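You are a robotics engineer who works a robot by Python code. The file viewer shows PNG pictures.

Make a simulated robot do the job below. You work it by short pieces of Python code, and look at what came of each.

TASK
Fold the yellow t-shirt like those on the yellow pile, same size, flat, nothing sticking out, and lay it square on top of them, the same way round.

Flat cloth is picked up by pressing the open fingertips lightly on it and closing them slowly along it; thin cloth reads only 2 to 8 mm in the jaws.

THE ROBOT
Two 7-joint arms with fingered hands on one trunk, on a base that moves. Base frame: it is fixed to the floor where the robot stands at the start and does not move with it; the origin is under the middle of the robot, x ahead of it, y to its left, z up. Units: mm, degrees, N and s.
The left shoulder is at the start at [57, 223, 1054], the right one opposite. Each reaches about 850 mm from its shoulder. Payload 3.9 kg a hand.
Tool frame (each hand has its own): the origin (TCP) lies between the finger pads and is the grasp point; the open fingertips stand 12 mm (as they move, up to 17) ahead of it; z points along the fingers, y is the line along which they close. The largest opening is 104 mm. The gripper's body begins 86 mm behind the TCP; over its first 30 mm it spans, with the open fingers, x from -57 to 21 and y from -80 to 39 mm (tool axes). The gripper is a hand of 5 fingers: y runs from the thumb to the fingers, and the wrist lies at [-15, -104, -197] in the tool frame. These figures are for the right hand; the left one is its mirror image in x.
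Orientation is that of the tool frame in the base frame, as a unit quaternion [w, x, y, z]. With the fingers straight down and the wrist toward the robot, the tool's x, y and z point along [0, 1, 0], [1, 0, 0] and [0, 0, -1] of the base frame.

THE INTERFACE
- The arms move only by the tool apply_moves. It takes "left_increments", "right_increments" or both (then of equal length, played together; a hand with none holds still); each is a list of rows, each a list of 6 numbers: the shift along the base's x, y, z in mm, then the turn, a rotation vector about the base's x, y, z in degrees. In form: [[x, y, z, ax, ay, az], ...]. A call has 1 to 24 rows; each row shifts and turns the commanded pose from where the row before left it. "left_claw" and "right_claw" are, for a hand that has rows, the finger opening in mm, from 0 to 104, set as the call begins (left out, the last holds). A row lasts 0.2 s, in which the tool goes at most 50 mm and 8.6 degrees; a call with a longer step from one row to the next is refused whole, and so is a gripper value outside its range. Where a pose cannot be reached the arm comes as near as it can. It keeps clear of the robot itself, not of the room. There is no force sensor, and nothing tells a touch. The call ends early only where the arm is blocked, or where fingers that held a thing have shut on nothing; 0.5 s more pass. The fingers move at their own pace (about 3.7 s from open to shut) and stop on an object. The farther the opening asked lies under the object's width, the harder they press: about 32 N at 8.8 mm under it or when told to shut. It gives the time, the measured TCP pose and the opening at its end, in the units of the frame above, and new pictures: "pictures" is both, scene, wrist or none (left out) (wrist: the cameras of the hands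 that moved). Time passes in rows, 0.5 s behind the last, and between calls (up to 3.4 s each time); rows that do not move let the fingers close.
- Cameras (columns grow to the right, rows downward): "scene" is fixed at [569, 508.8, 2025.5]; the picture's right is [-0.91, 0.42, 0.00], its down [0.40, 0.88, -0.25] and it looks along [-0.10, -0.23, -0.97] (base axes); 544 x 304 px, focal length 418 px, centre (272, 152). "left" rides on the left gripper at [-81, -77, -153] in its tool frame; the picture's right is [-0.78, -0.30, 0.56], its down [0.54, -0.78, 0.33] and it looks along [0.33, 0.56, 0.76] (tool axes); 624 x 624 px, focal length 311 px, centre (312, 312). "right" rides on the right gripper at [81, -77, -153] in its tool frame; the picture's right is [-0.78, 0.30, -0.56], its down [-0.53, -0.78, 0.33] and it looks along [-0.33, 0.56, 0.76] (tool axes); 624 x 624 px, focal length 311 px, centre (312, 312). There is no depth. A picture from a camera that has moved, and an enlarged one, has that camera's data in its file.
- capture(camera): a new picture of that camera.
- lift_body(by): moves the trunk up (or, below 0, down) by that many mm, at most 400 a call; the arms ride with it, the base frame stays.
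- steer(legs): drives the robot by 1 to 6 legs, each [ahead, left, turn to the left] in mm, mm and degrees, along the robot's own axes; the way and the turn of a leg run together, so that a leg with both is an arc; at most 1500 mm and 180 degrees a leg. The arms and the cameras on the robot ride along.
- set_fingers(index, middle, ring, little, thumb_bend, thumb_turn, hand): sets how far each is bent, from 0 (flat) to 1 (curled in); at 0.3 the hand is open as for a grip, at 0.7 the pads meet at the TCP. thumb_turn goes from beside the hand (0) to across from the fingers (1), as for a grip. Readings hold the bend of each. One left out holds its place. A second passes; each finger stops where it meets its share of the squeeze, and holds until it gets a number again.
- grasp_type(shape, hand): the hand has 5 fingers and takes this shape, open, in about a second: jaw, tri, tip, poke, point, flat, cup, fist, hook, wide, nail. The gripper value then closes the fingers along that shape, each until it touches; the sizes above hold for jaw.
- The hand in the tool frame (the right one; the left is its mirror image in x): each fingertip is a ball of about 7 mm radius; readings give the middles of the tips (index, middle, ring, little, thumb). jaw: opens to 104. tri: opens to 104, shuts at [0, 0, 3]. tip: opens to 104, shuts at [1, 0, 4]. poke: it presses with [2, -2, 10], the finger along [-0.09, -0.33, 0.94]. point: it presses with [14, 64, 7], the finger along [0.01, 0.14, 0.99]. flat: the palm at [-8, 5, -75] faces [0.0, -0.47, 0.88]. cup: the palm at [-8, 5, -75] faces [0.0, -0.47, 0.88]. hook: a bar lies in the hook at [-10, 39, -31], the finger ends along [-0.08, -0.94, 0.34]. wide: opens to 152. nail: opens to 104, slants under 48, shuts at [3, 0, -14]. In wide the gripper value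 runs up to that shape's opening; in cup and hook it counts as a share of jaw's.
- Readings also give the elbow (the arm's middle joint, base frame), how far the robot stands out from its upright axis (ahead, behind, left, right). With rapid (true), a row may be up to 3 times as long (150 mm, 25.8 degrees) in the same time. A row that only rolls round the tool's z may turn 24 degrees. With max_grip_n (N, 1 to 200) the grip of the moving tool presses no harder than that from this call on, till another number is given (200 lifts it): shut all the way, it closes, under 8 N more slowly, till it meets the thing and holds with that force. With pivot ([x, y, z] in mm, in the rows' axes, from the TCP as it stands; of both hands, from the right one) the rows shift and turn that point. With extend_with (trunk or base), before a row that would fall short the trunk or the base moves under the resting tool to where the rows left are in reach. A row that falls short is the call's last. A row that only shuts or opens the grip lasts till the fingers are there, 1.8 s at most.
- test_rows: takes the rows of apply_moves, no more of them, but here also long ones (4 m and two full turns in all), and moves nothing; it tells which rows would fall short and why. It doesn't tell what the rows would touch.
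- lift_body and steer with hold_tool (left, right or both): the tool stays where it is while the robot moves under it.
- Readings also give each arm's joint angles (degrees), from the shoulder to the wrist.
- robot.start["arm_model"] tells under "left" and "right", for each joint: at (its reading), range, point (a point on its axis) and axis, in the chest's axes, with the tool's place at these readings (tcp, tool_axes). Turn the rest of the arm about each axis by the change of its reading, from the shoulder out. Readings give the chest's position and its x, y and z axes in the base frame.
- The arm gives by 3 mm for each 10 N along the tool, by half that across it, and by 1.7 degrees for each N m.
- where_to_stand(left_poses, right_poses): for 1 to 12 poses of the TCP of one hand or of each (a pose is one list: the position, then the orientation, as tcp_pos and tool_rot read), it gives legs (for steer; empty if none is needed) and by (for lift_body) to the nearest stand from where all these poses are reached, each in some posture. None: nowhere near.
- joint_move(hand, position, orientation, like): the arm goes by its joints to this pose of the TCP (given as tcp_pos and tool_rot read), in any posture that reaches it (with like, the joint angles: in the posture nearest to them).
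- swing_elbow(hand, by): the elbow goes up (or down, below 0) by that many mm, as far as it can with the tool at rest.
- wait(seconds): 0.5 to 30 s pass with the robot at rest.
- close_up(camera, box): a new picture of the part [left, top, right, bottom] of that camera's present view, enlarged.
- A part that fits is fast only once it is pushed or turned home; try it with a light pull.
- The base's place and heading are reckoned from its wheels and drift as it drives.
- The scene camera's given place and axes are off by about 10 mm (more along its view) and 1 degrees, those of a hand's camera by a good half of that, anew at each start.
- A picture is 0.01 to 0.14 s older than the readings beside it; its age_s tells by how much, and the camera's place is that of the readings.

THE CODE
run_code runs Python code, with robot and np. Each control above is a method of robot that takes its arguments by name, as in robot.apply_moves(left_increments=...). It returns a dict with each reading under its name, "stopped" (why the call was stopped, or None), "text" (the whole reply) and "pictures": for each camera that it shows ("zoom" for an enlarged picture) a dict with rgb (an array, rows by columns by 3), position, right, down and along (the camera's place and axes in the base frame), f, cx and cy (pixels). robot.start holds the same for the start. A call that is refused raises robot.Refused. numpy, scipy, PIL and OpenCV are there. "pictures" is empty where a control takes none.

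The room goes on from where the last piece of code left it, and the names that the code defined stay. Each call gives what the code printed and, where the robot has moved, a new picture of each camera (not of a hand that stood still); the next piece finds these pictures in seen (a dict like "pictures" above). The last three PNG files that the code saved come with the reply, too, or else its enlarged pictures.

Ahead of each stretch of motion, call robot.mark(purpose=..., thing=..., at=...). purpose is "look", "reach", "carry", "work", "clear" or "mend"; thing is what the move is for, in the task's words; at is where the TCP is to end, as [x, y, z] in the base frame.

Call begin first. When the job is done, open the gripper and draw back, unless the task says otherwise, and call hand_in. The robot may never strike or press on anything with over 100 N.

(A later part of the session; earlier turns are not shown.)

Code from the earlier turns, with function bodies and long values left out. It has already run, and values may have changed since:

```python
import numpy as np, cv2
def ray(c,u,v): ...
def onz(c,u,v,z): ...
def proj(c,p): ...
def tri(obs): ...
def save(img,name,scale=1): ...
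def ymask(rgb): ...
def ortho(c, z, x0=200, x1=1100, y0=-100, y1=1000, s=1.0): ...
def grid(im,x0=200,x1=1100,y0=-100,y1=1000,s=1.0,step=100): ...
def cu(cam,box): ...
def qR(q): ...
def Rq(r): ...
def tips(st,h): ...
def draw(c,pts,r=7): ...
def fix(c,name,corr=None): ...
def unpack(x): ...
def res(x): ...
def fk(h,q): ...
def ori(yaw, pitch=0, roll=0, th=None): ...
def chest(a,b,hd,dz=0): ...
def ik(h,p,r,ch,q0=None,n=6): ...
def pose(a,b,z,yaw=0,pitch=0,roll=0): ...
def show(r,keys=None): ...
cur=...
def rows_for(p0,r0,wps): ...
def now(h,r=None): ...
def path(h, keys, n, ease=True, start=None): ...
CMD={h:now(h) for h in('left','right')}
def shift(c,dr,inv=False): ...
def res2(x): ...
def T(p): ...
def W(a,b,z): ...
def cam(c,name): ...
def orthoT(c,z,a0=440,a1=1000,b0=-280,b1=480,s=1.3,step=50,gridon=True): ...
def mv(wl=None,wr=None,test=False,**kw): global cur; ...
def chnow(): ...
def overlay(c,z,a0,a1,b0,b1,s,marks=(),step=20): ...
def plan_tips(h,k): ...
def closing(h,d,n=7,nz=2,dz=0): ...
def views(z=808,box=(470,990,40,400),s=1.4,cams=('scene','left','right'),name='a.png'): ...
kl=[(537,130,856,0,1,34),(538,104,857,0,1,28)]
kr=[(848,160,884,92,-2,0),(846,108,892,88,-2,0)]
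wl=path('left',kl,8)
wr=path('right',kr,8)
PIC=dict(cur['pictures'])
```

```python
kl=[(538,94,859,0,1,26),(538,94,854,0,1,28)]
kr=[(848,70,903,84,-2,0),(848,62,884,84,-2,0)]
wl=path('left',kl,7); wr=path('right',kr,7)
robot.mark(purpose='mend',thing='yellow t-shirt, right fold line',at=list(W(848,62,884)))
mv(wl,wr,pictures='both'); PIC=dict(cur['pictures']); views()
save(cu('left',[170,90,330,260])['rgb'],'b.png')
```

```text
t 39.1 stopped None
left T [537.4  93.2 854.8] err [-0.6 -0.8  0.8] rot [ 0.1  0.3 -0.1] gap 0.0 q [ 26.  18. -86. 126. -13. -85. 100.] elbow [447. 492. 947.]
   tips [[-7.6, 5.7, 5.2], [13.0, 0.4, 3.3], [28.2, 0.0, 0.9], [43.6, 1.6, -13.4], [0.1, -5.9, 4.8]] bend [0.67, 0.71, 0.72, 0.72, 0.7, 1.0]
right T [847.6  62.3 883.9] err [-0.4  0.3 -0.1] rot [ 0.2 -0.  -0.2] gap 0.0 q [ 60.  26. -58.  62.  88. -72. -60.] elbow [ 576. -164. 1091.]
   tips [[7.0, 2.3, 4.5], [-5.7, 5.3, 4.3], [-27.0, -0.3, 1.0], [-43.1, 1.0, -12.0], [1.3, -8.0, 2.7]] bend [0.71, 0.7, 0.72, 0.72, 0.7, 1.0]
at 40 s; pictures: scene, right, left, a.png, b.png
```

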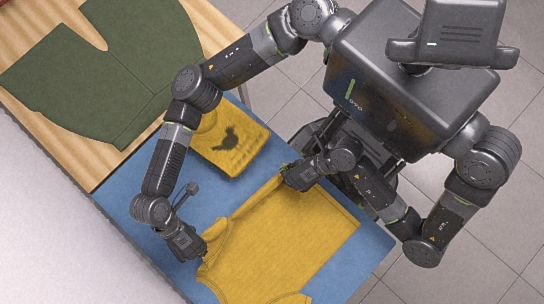

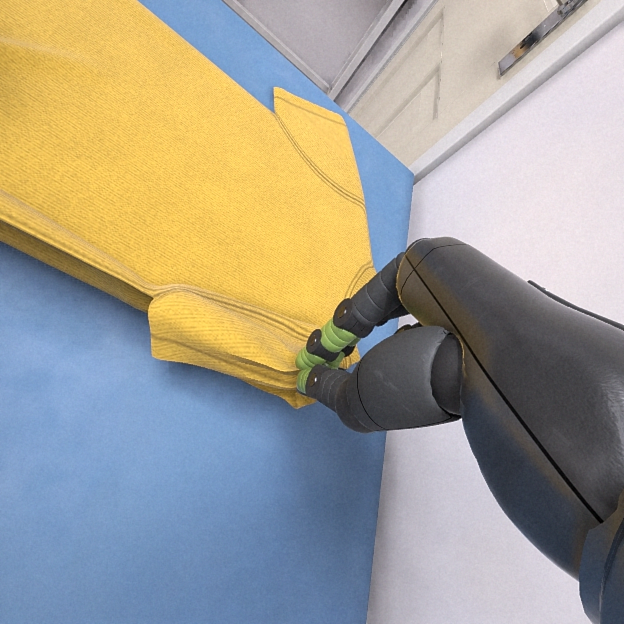

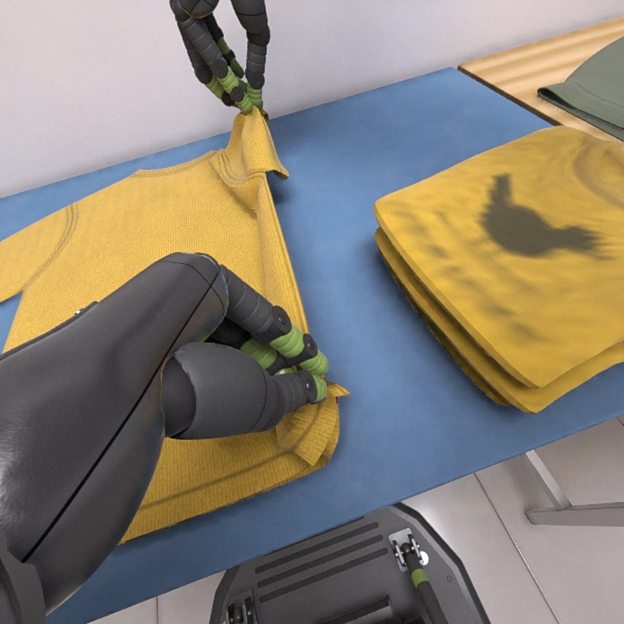

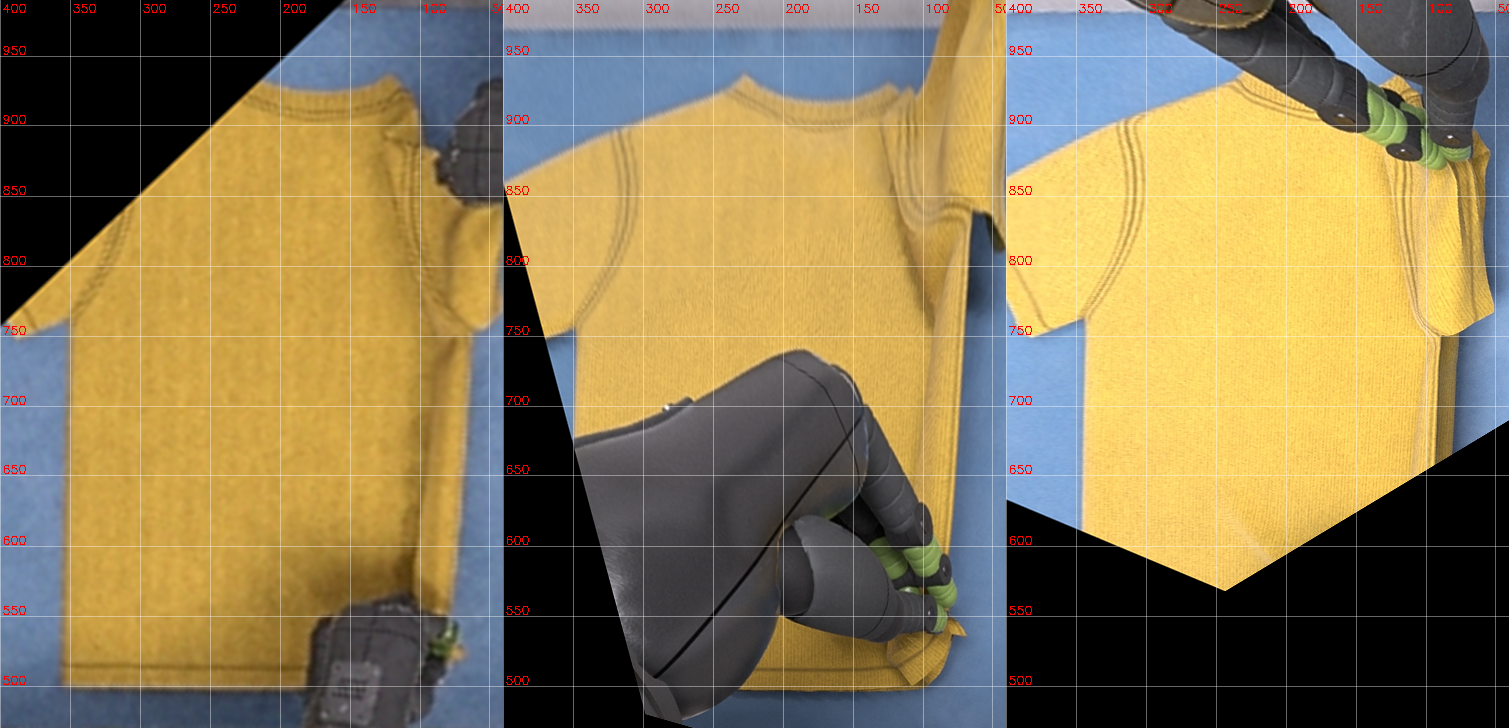

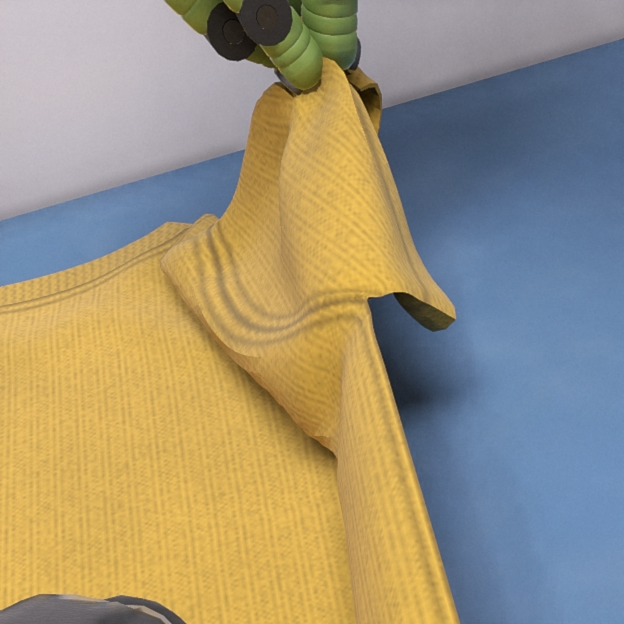

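```python
kl=[(540,86,857,0,1,24),(540,80,852,0,1,22)]
kr=[(843,28,900,78,0,0),(840,-5,880,74,0,0)]
wl=path('left',kl,6); wr=path('right',kr,6)
robot.mark(purpose='mend',thing='yellow t-shirt, right fold line',at=list(W(840,-5,880)))
mv(wl,wr,pictures='both'); PIC=dict(cur['pictures']); views(box=(470,990,0,400),s=1.3)
save(cu('left',[170,70,350,250])['rgb'],'b.png')
```

```text
t 42.6 stopped None
left T [539.5  79.1 853.2] err [-0.5 -0.9  1.2] rot [0.1 0.1 0. ] gap 0.0 q [ 27.  12. -86. 122. -12. -92.  96.] elbow [456. 458. 943.]
   tips [[-7.6, 5.7, 5.2], [13.0, 0.4, 3.3], [28.2, 0.0, 0.9], [43.6, 1.6, -13.4], [0.1, -5.9, 4.8]] bend [0.67, 0.71, 0.72, 0.72, 0.7, 1.0]
right T [839.2  -4.8 879.6] err [-0.8  0.2 -0.4] rot [ 0.2  0.2 -0.1] gap 0.0 q [ 56.  36. -56.  69.  90. -67. -56.] elbow [ 541. -215. 1087.]
   tips [[7.0, 2.3, 4.5], [-5.7, 5.3, 4.3], [-27.0, -0.3, 1.0], [-43.1, 1.0, -12.0], [1.3, -8.0, 2.7]] bend [0.71, 0.7, 0.72, 0.72, 0.7, 1.0]
at 43 s; pictures: scene, right, left, a.png, b.png
```

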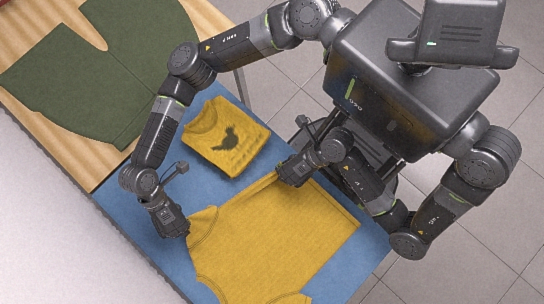

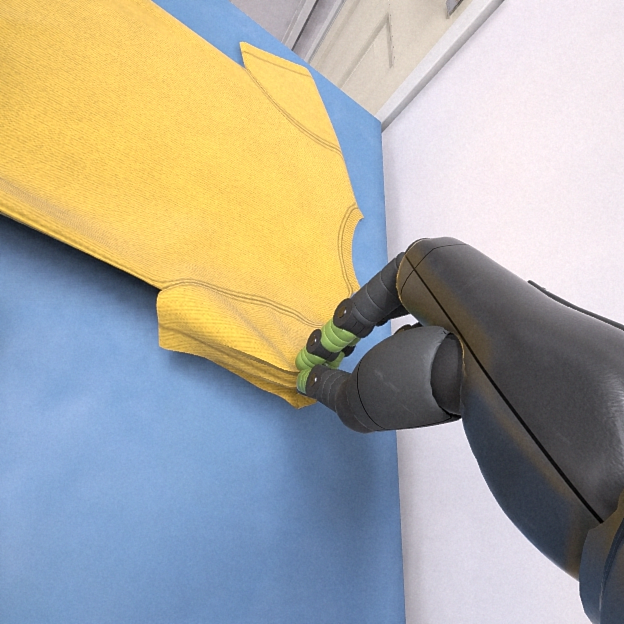

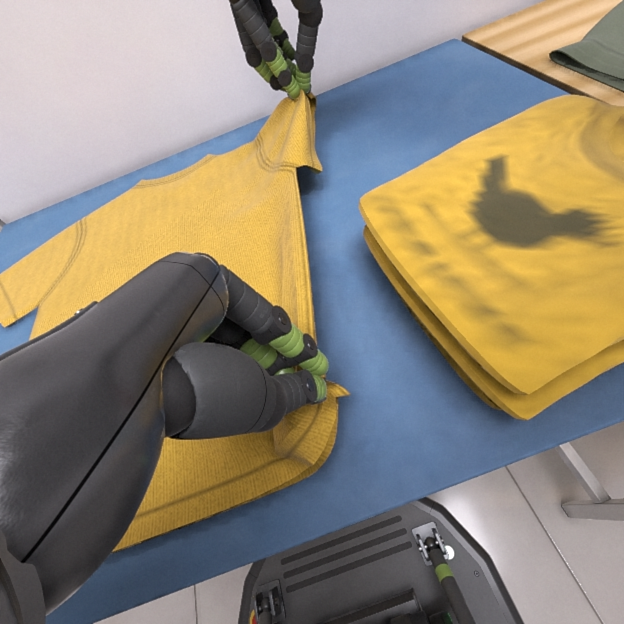

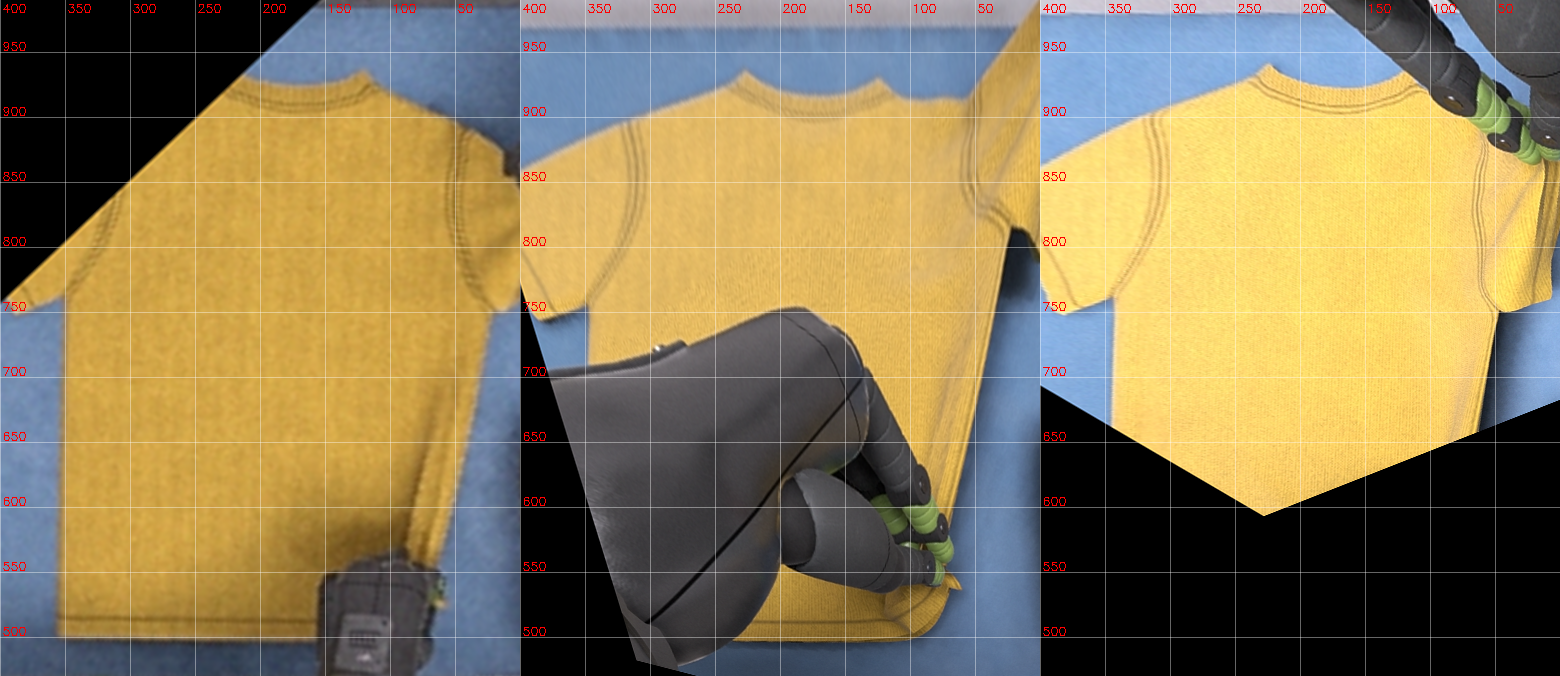

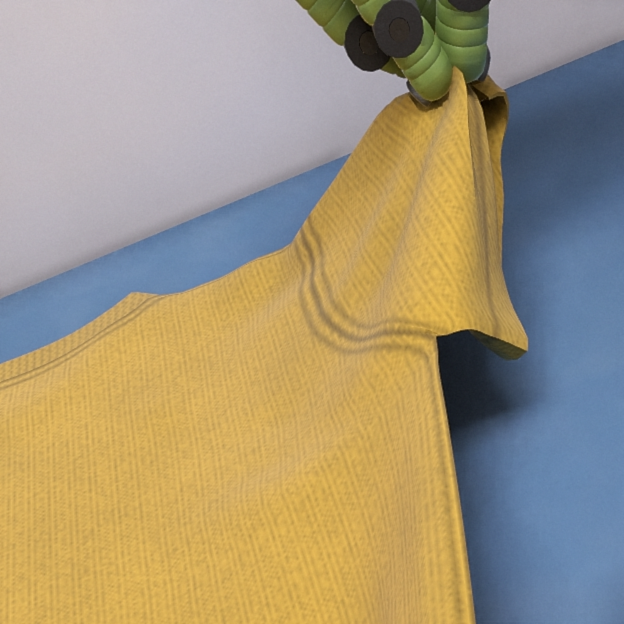

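```python
kl=[(540,95,855,0,1,28),(539,110,850,0,1,36),(537,124,839,0,1,42)]
kr=[(841,32,897,79,-2,0),(843,75,897,85,-7,0),(845,118,879,90,-12,0),(846,150,848,94,-16,0)]
wl=path('left',kl,14); wr=path('right',kr,14)
r=mv(wl,wr,test=True)
robot.mark(purpose='work',thing='yellow t-shirt, fold right side in',at=list(W(846,150,848)))
if 'short' not in r['text']:
    mv(wl,wr,pictures='both'); PIC=dict(cur['pictures']); views()
    save(cu('left',[150,100,310,260])['rgb'],'b.png')
```

```text
every row is in reach
t 46.9 stopped None
left T [536.2 123.8 840.4] err [-0.8 -0.2  1.4] rot [ 0.1 -0.1  0.1] gap 0.0 q [ 20.  32. -85. 127. -21. -60. 112.] elbow [409. 568. 963.]
   tips [[-7.6, 5.7, 5.2], [13.0, 0.4, 3.3], [28.2, 0.0, 0.9], [43.6, 1.6, -13.4], [0.1, -5.9, 4.8]] bend [0.67, 0.71, 0.72, 0.72, 0.7, 1.0]
right T [845.5 150.8 847.9] err [-0.5  0.8 -0.1] rot [0.3 0.  0.1] gap 0.0 q [ 65.   7. -68.  47.  78. -75. -61.] elbow [ 609.  -59. 1101.]
   tips [[7.0, 2.3, 4.5], [-7.4, 5.3, 4.0], [-27.0, -0.3, 1.0], [-43.1, 1.0, -12.0], [1.3, -8.0, 2.7]] bend [0.71, 0.7, 0.72, 0.72, 0.7, 1.0]
at 47 s; pictures: scene, right, left, a.png, b.png
```

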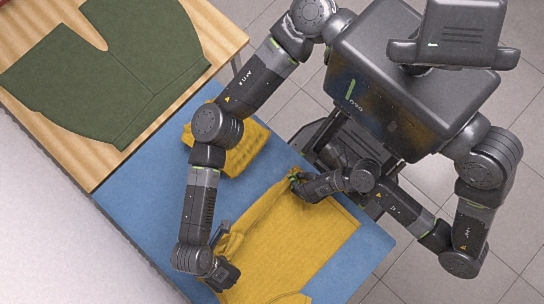

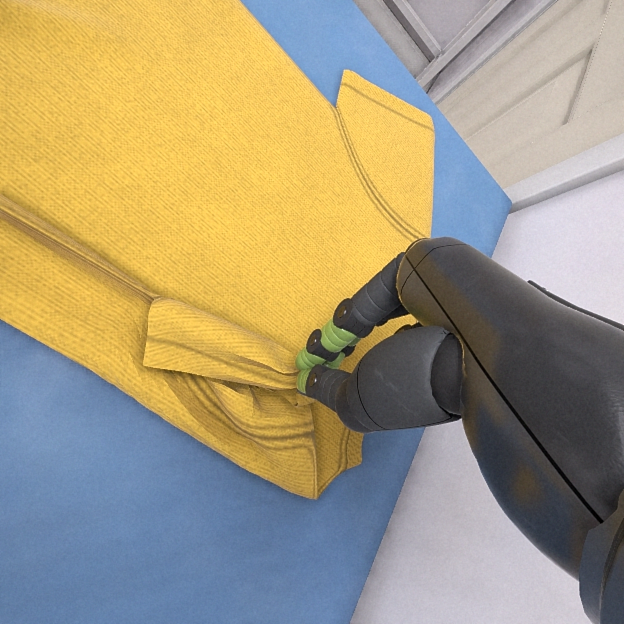

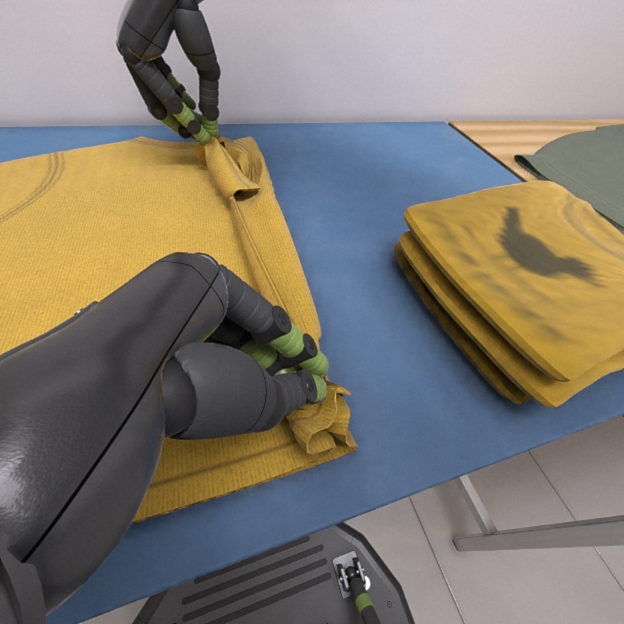

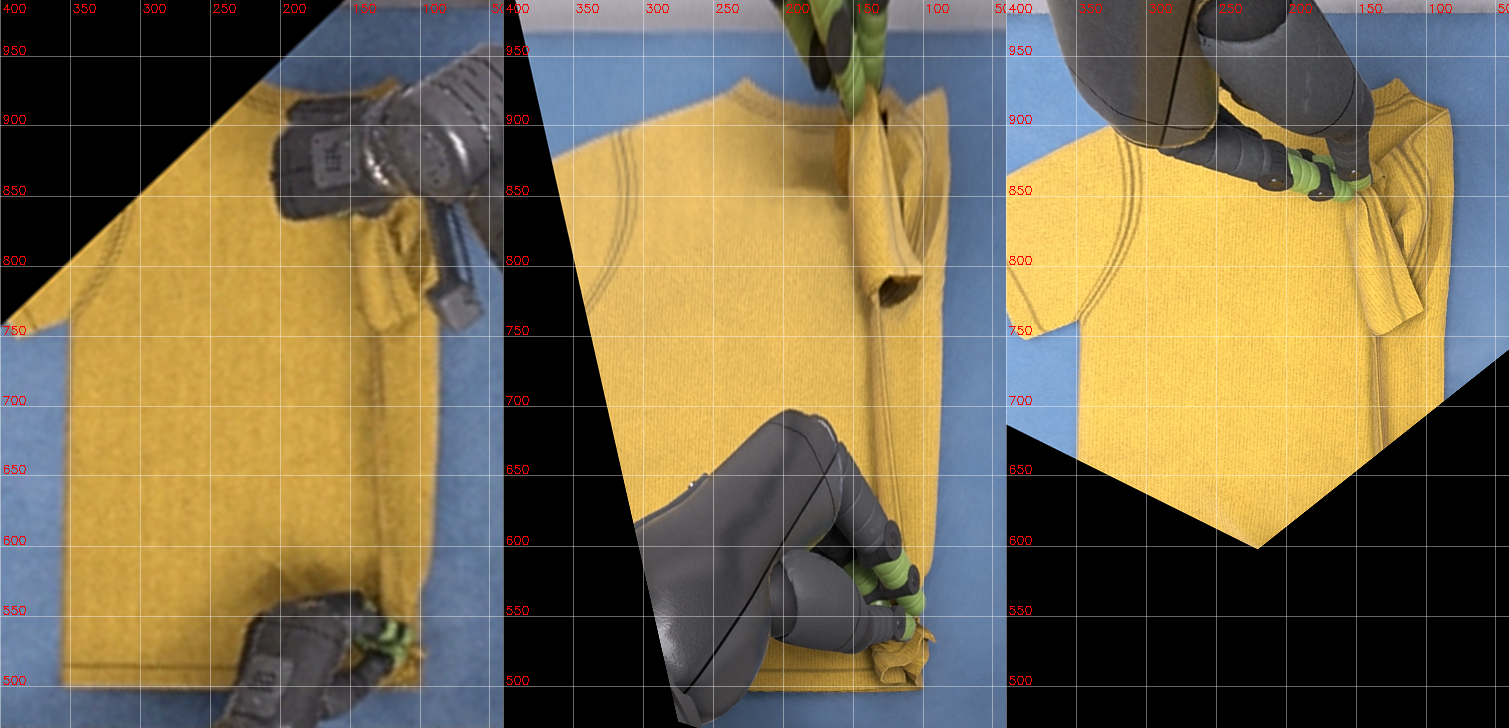

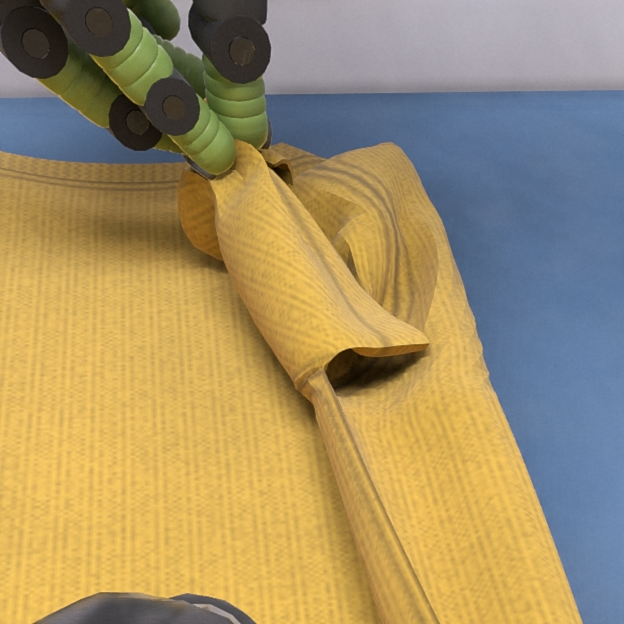

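```python
wl=path('left',[(533,128,839,0,1,45)],3); wr=path('right',[(846,156,843,96,-22,0)],3)
r=mv(wl,wr,test=True)
mv(wl,wr)
robot.mark(purpose='clear',thing='yellow t-shirt, right side',at=list(W(842,185,840)))
wl=path('left',[(526,138,841,0,1,45)],7,ease=False); wr=path('right',[(842,185,840,97,-22,0)],7,ease=False)
mv(wl,wr,left_claw=34,right_claw=34,pictures='both'); PIC=dict(cur['pictures']); views()
save(cu('left',[150,100,310,260])['rgb'],'b.png'); save(cu('left',[250,340,400,490])['rgb'],'c.png')
```

```text
every row is in reach
t 48.6 stopped None
left T [532.9 127.9 840.6] err [-0.1 -0.1  1.6] rot [-0.2  0.   0.1] gap 0.0 q [ 19.  34. -85. 127. -23. -56. 116.] elbow [402. 580. 968.]
   tips [[-7.6, 5.7, 5.2], [13.0, 0.4, 3.3], [28.2, 0.0, 0.9], [43.6, 1.6, -13.4], [0.1, -5.9, 4.8]] bend [0.67, 0.71, 0.72, 0.72, 0.7, 1.0]
right T [845.4 156.  843.5] err [-0.6  0.   0.5] rot [ 0.1 -0.3 -0. ] gap 0.0 q [ 66.   4. -71.  44.  74. -76. -60.] elbow [ 613.  -35. 1108.]
   tips [[7.0, 2.3, 4.5], [-7.4, 5.3, 4.0], [-27.0, -0.3, 1.0], [-43.1, 1.0, -12.0], [1.3, -8.0, 2.7]] bend [0.71, 0.7, 0.72, 0.72, 0.7, 1.0]
t 50.6 stopped None
left T [525.4 137.9 843. ] err [-0.6 -0.1  2. ] rot [-0.2  0.   0.1] gap 34.7 q [ 18.  36. -85. 128. -25. -56. 116.] elbow [395. 589. 972.]
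   tips [[-6.0, 23.8, 3.5], [10.2, 23.8, 3.5], [27.3, 24.7, 0.4], [42.0, 26.0, -11.5], [1.0, -24.8, 2.9]] bend [0.57, 0.57, 0.57, 0.57, 0.56, 1.0]
right T [841.1 185.4 839.7] err [-0.9  0.4 -0.3] rot [-0.  -0.1 -0. ] gap 34.7 q [ 67.  -1. -72.  40.  74. -75. -61.] elbow [ 613.   -9. 1109.]
   tips [[6.4, 23.8, 3.7], [-11.3, 24.9, 4.2], [-26.6, 24.7, 1.0], [-43.4, 27.5, -12.0], [0.1, -24.1, 3.2]] bend [0.57, 0.57, 0.57, 0.57, 0.57, 1.0]
at 51 s; pictures: scene, right, left, a.png, b.png, c.png
```

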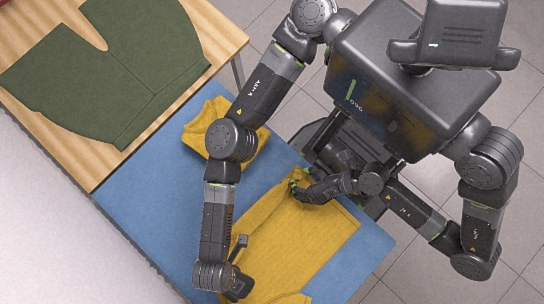

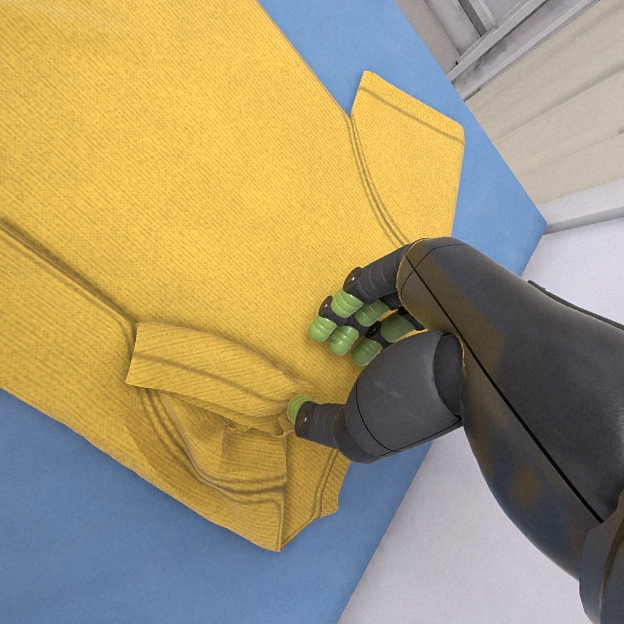

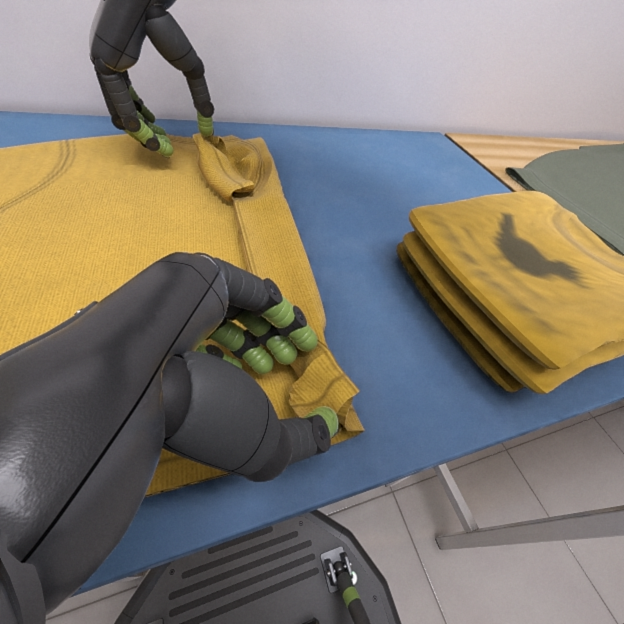

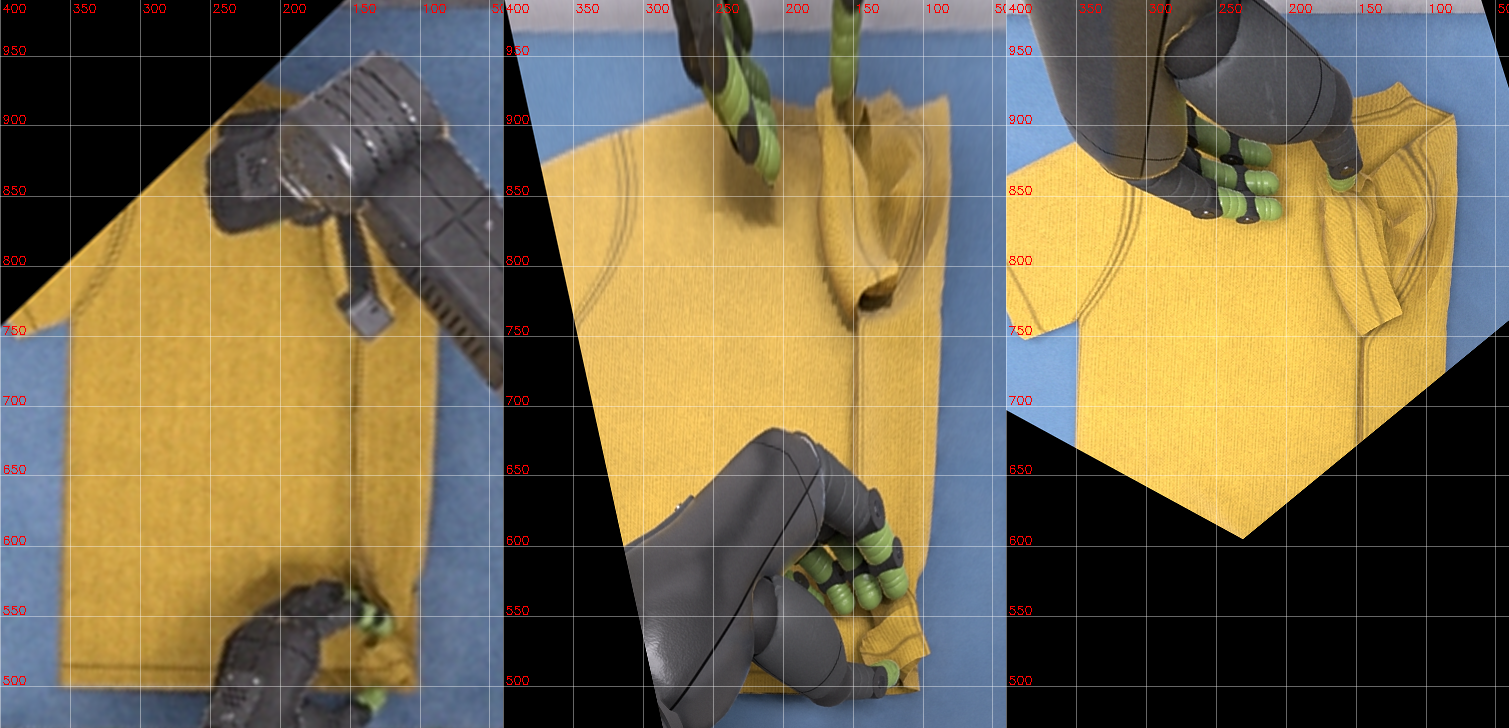

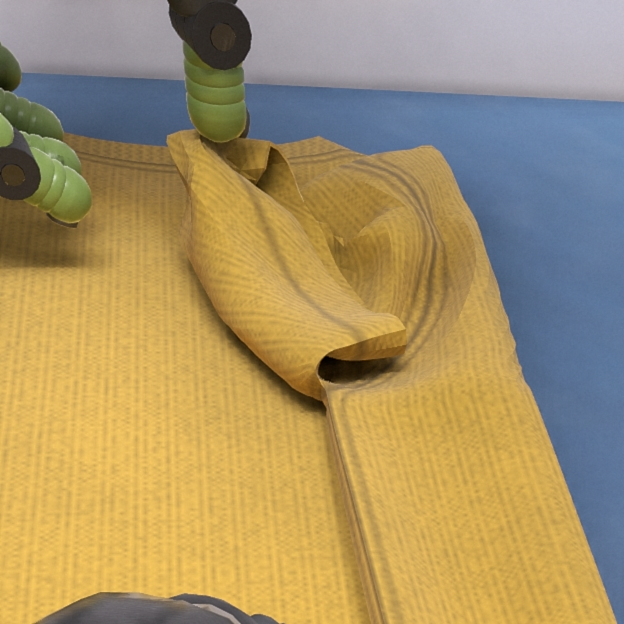

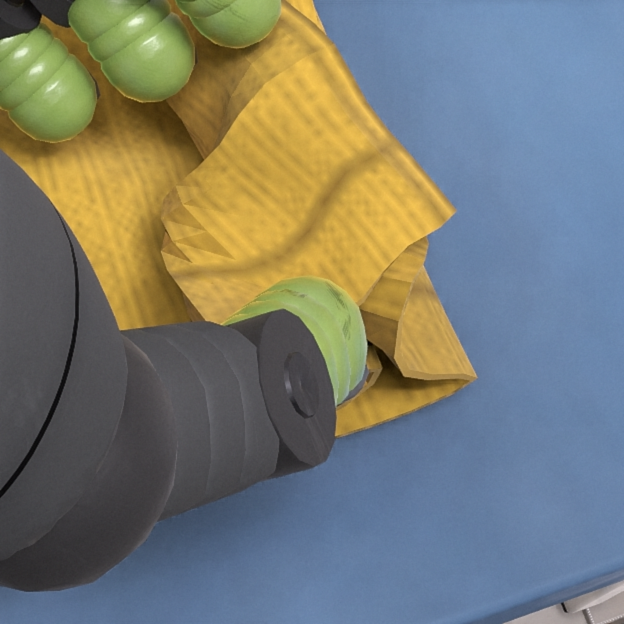

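```python
c1_=cu('right',[100,290,360,560]); c2_=cu('scene',[255,155,345,206]); c3_=cu('left',[160,100,310,250])
print(c1_['f'],c3_['f'])
```

```text
718.5 1293.3
at 51 s; pictures: 093_zoom.png, 094_zoom.png, 095_zoom.png
```

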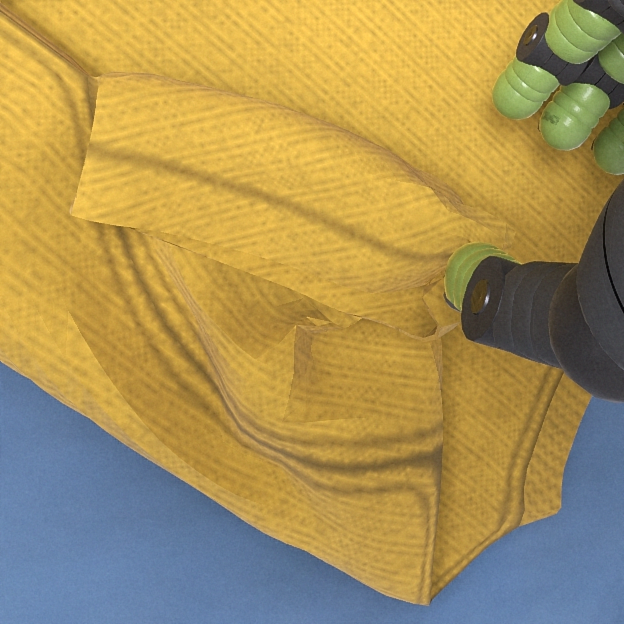

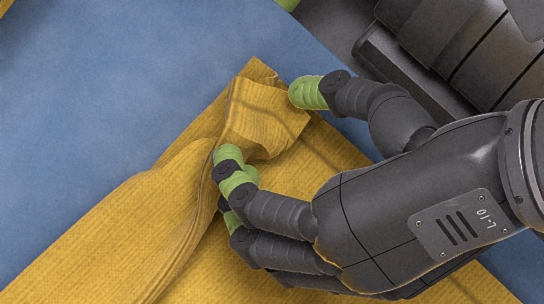

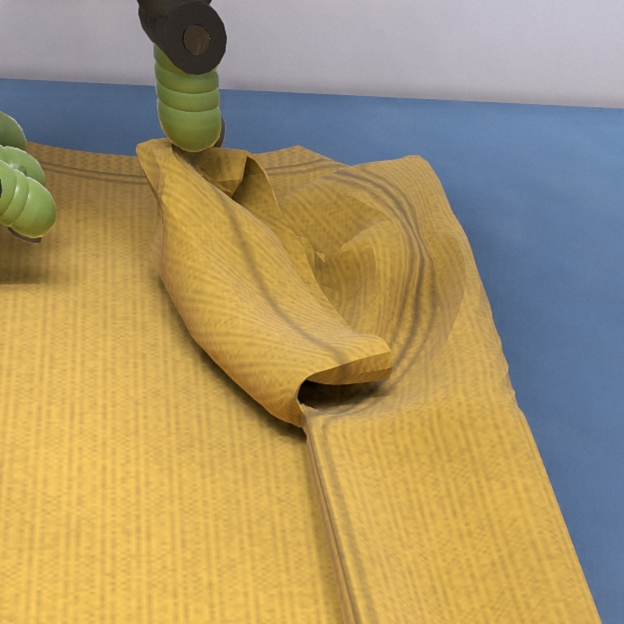

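```python
cR,cL,cS=cam(c1_,'right'),cam(c3_,'left'),cam(c2_,'scene')
for n,o in {'sl inner corner':[(cR,72,215),(cL,390,380)],'pit':[(cR,96,77),(cL,305,418)],'shoulder fold':[(cR,428,603),(cL,420,157)],'collar tip':[(cR,561,513),(cL,300,147)],'sl outer':[(cR,437,337),(cL,247,152)],'bump':[(cR,297,327),(cL,318,256)],'thumb':[(cR,474,274),(cL,190,122)]}.items():
    p,e=tri(o); print(n,np.round(T(p),1),e)
print('thumb told',T(tips(cur,'right')[4]))
c4_=cam(cu('left',[250,340,400,490]),'left')
for n,o in {'hem corner':[(c4_,455,212),(cS,236,75)],'hem fold':[(c4_,477,378),(cS,253,57)],'bulge':[(c4_,165,265),(cS,272,158)]}.items():
    p,e=tri(o); print(n,np.round(T(p),1),e)
print([np.round(T(p)) for p in tips(cur,'left')]); print([np.round(T(p)) for p in tips(cur,'right')])
```

```text
sl inner corner [766.2 120.9 816.6] [array([ 7.6, -7.7]), array([ 8. , -1.4])]
pit [750.1 146.6 815.9] [array([ 2.9, -2.7]), array([ 3.5, -0.2])]
shoulder fold [902.5  85.5 815.4] [array([ 3.1, -6.7]), array([ 4.7, -1.4])]
collar tip [937.1 119.6 802.4] [array([ 3.2, -6. ]), array([ 5.6, -0.5])]
sl outer [848.5 145.7 837.4] [array([ 5.8, -8.1]), array([ 8.4, -0. ])]
bump [823.5 129.  821. ] [array([  9.8, -13.3]), array([13. , -1.7])]
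thumb [842.4 161.7 847. ] [array([ 3.5, -4.3]), array([4.9, 0.5])]
thumb told [843.85052024 162.05943969 845.78749619]
hem corner [514.1 104.6 831.4] [array([6.5, 1.4]), array([0.5, 1.9])]
hem fold [496.7 101.  806. ] [array([2.3, 0.7]), array([0.1, 0.7])]
bulge [527.6 142.9 802.4] [array([ 5.4, -0.3]), array([1. , 1.5])]
[array([549., 131., 845.]), array([549., 143., 834.]), array([550., 157., 824.]), array([552., 176., 822.]), array([501., 137., 840.])]
[array([832., 205., 827.]), array([850., 208., 826.]), array([865., 211., 830.]), array([881., 220., 841.]), array([844., 162., 846.])]
at 51 s; pictures: 096_zoom.png
```

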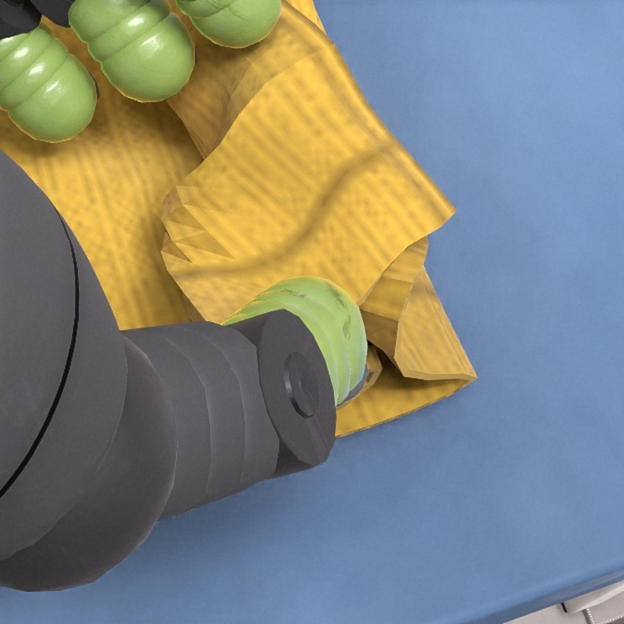

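```python
def by_tip(tip,a,b,z,yaw,pitch,roll=0):
    p=T(W(a,b,z)-ori(yaw,pitch,roll).apply(tip)); return (p[0],p[1],p[2],yaw,pitch,roll)
TH70=np.array([0,-42,3.]); MID70L=np.array([11,42,4.])
kr=[(838,178,868,97,-8,0),by_tip(TH70,818,100,855,97,18),by_tip(TH70,816,98,828,97,24)]
kl=[(535,140,880,-25,0,30),by_tip(MID70L,528,80,860,-75,-10),by_tip(MID70L,526,78,821,-85,-14)]
print(np.round(kr),np.round(kl))
wl=path('left',kl,18); wr=path('right',kr,18)
print(np.abs(np.array([np.linalg.norm(r[3:]) for r in rows_for(*CMD['left'],wl)])).max())
r=mv(wl,wr,test=True)
```

```text
[[838. 178. 868.  97.  -8.   0.]
 [813. 139. 871.  97.  18.   0.]
 [811. 135. 848.  97.  24.   0.]] [[535. 140. 880. -25.   0.  30.]
 [507. 116. 871. -75. -10.   0.]
 [512. 117. 835. -85. -14.   0.]]
6.9657428686472365
every row is in reach
at 51 s; pictures: scene
```

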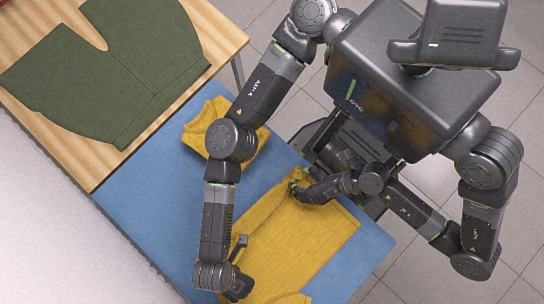

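```python
robot.mark(purpose='reach',thing='yellow t-shirt, curled sleeve end and hem corner',at=list(W(*kr[-1][:3])))
mv(wl,wr,left_claw=70,right_claw=70,pictures='both'); PIC=dict(cur['pictures'])
print([np.round(T(p)) for p in tips(cur,'left')]); print([np.round(T(p)) for p in tips(cur,'right')])
save(cu('left',[200,260,420,480])['rgb'],'b.png'); save(cu('right',[160,290,380,510])['rgb'],'c.png')
```

```text
t 55.5 stopped None
left T [510.8 115.9 836.6] err [-0.8 -0.7  1.6] rot [ 0.1 -0.1 -0. ] gap 70.2 q [  73.    9. -112.  117.   50.  -58.   34.] elbow [ 621.  446. 1130.]
   tips [[-5.9, 41.7, 4.2], [10.7, 41.5, 4.7], [28.2, 42.4, 0.2], [42.4, 43.8, -12.9], [0.0, -43.2, 2.4]] bend [0.43, 0.43, 0.43, 0.43, 0.43, 0.99]
right T [811.6 134.7 848. ] err [ 0.1 -0.1  0.2] rot [-0.2  0.  -0. ] gap 69.4 q [ 50.  18. -47.  49. 106. -76. -90.] elbow [ 560. -122. 1038.]
   tips [[6.5, 41.4, 4.2], [-11.8, 41.9, 4.0], [-27.5, 41.4, 1.4], [-41.6, 44.3, -13.1], [-0.4, -43.3, 3.5]] bend [0.43, 0.43, 0.43, 0.44, 0.43, 0.99]
[array([508.,  76., 822.]), array([525.,  78., 822.]), array([542.,  77., 826.]), array([557.,  74., 839.]), array([507., 158., 845.])]
[array([800., 173., 861.]), array([818., 176., 861.]), array([834., 176., 863.]), array([849., 175., 878.]), array([817.,  97., 827.])]
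at 56 s; pictures: scene, right, left, b.png, c.png
```

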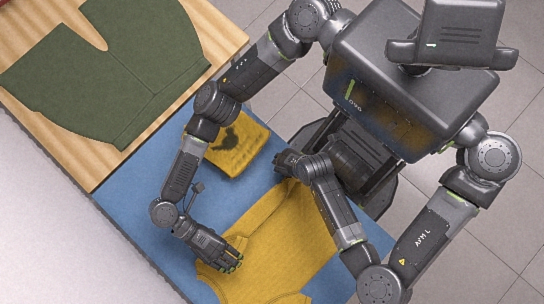

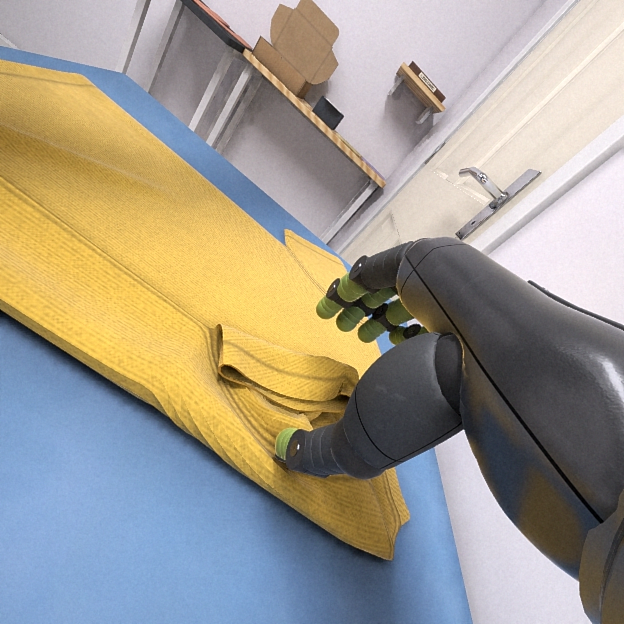

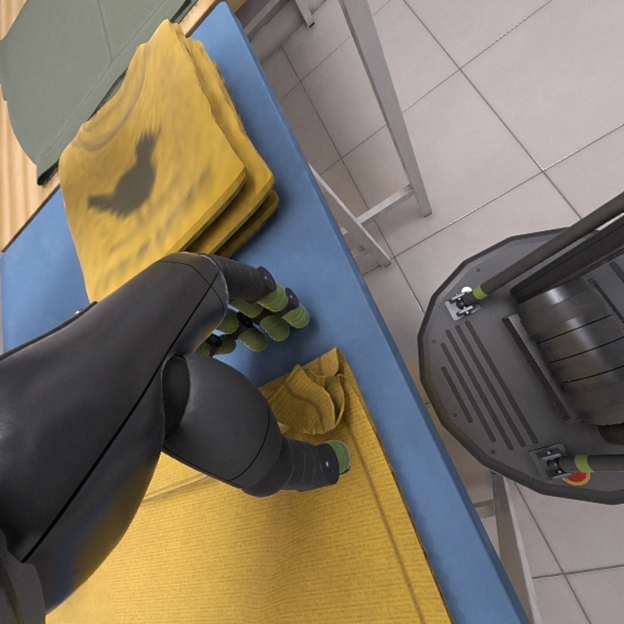

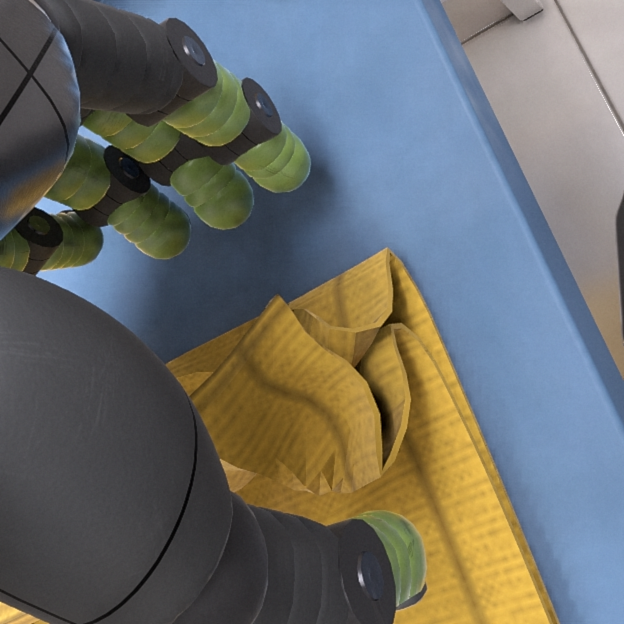

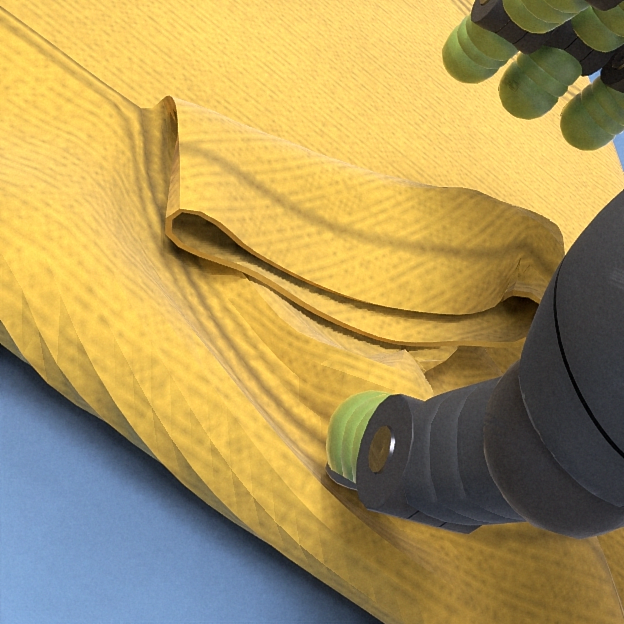

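```python
kr=[by_tip(TH70,815,110,820.5,97,24),by_tip(TH70,808,190,820.5,100,22)]
kl=[by_tip(MID70L,527,100,819.5,-85,-14),by_tip(MID70L,525,145,819.5,-85,-14)]
wl=path('left',kl,8); wr=path('right',kr,8)
r=mv(wl,wr,test=True)
robot.mark(purpose='work',thing='yellow t-shirt, smooth the right flap',at=list(W(*kr[-1][:3])))
if 'short' not in r['text']:
    mv(wl,wr,pictures='both'); PIC=dict(cur['pictures'])
    save(cu('left',[200,220,420,440])['rgb'],'b.png'); save(cu('right',[140,310,400,570])['rgb'],'c.png')
```

```text
every row is in reach
t 58.3 stopped None
left T [509.5 183.4 835.3] err [-1.1 -0.3  1.8] rot [-0.  -0.1 -0. ] gap 70.2 q [  74.   22. -115.  125.   46.  -55.   32.] elbow [ 608.  514. 1139.]
   tips [[-5.9, 41.7, 4.2], [10.7, 41.5, 4.7], [28.2, 42.4, 0.2], [42.4, 43.8, -12.9], [0.0, -43.2, 2.4]] bend [0.43, 0.43, 0.43, 0.43, 0.43, 0.99]
right T [800.1 227.5 838.5] err [-1.3  0.3 -0.5] rot [-0.  -0.   0.1] gap 69.4 q [ 52.   8. -52.  46. 102. -71. -88.] elbow [ 574.  -64. 1040.]
   tips [[6.5, 41.4, 4.2], [-11.8, 41.9, 4.0], [-27.5, 41.4, 1.4], [-41.6, 44.3, -13.1], [-0.4, -43.3, 3.5]] bend [0.43, 0.43, 0.43, 0.44, 0.43, 0.99]
at 58 s; pictures: scene, right, left, b.png, c.png
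```

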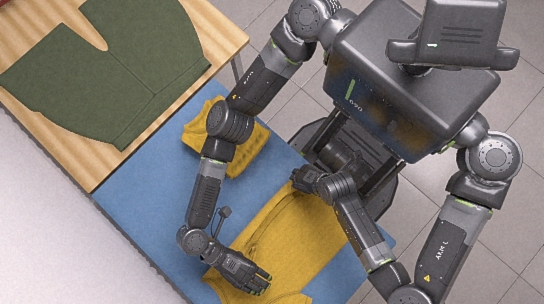

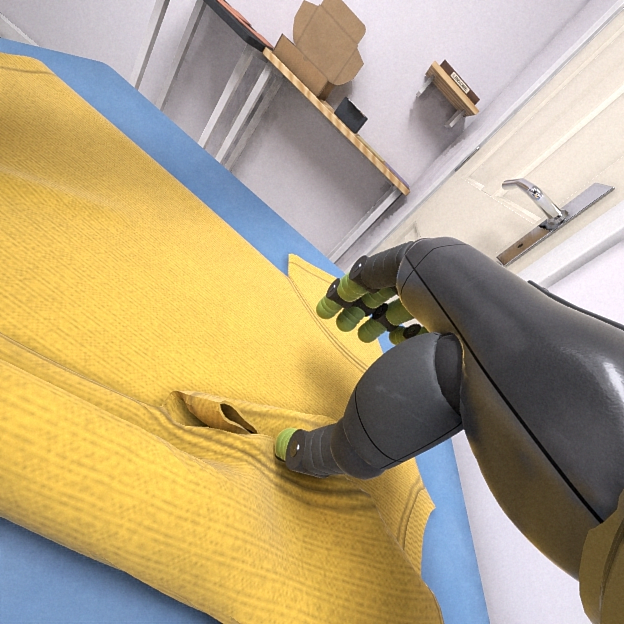

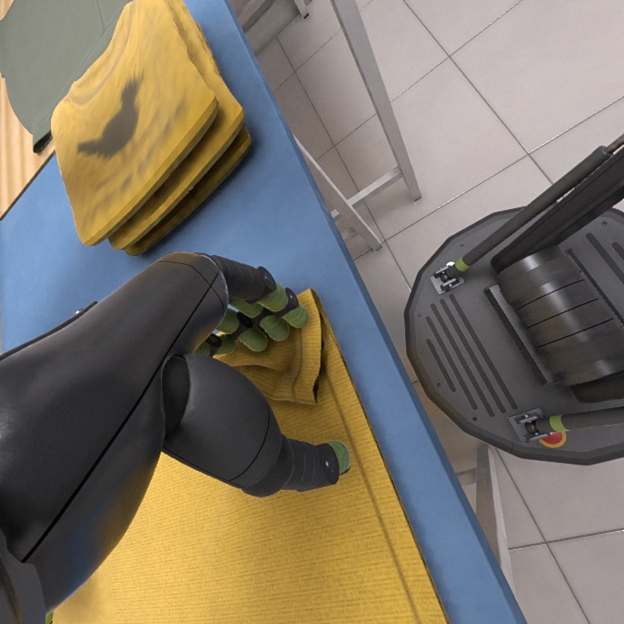

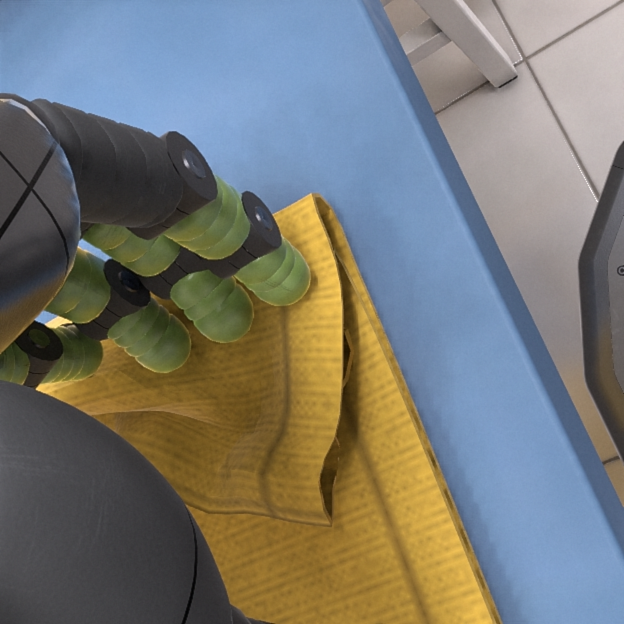

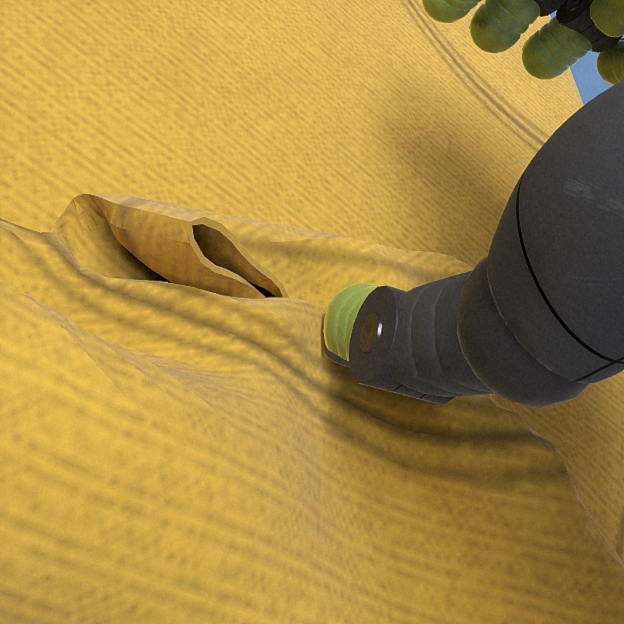

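```python
views(); s_=cu('scene',[190,160,370,262])
```

```text
at 58 s; pictures: a.png
```

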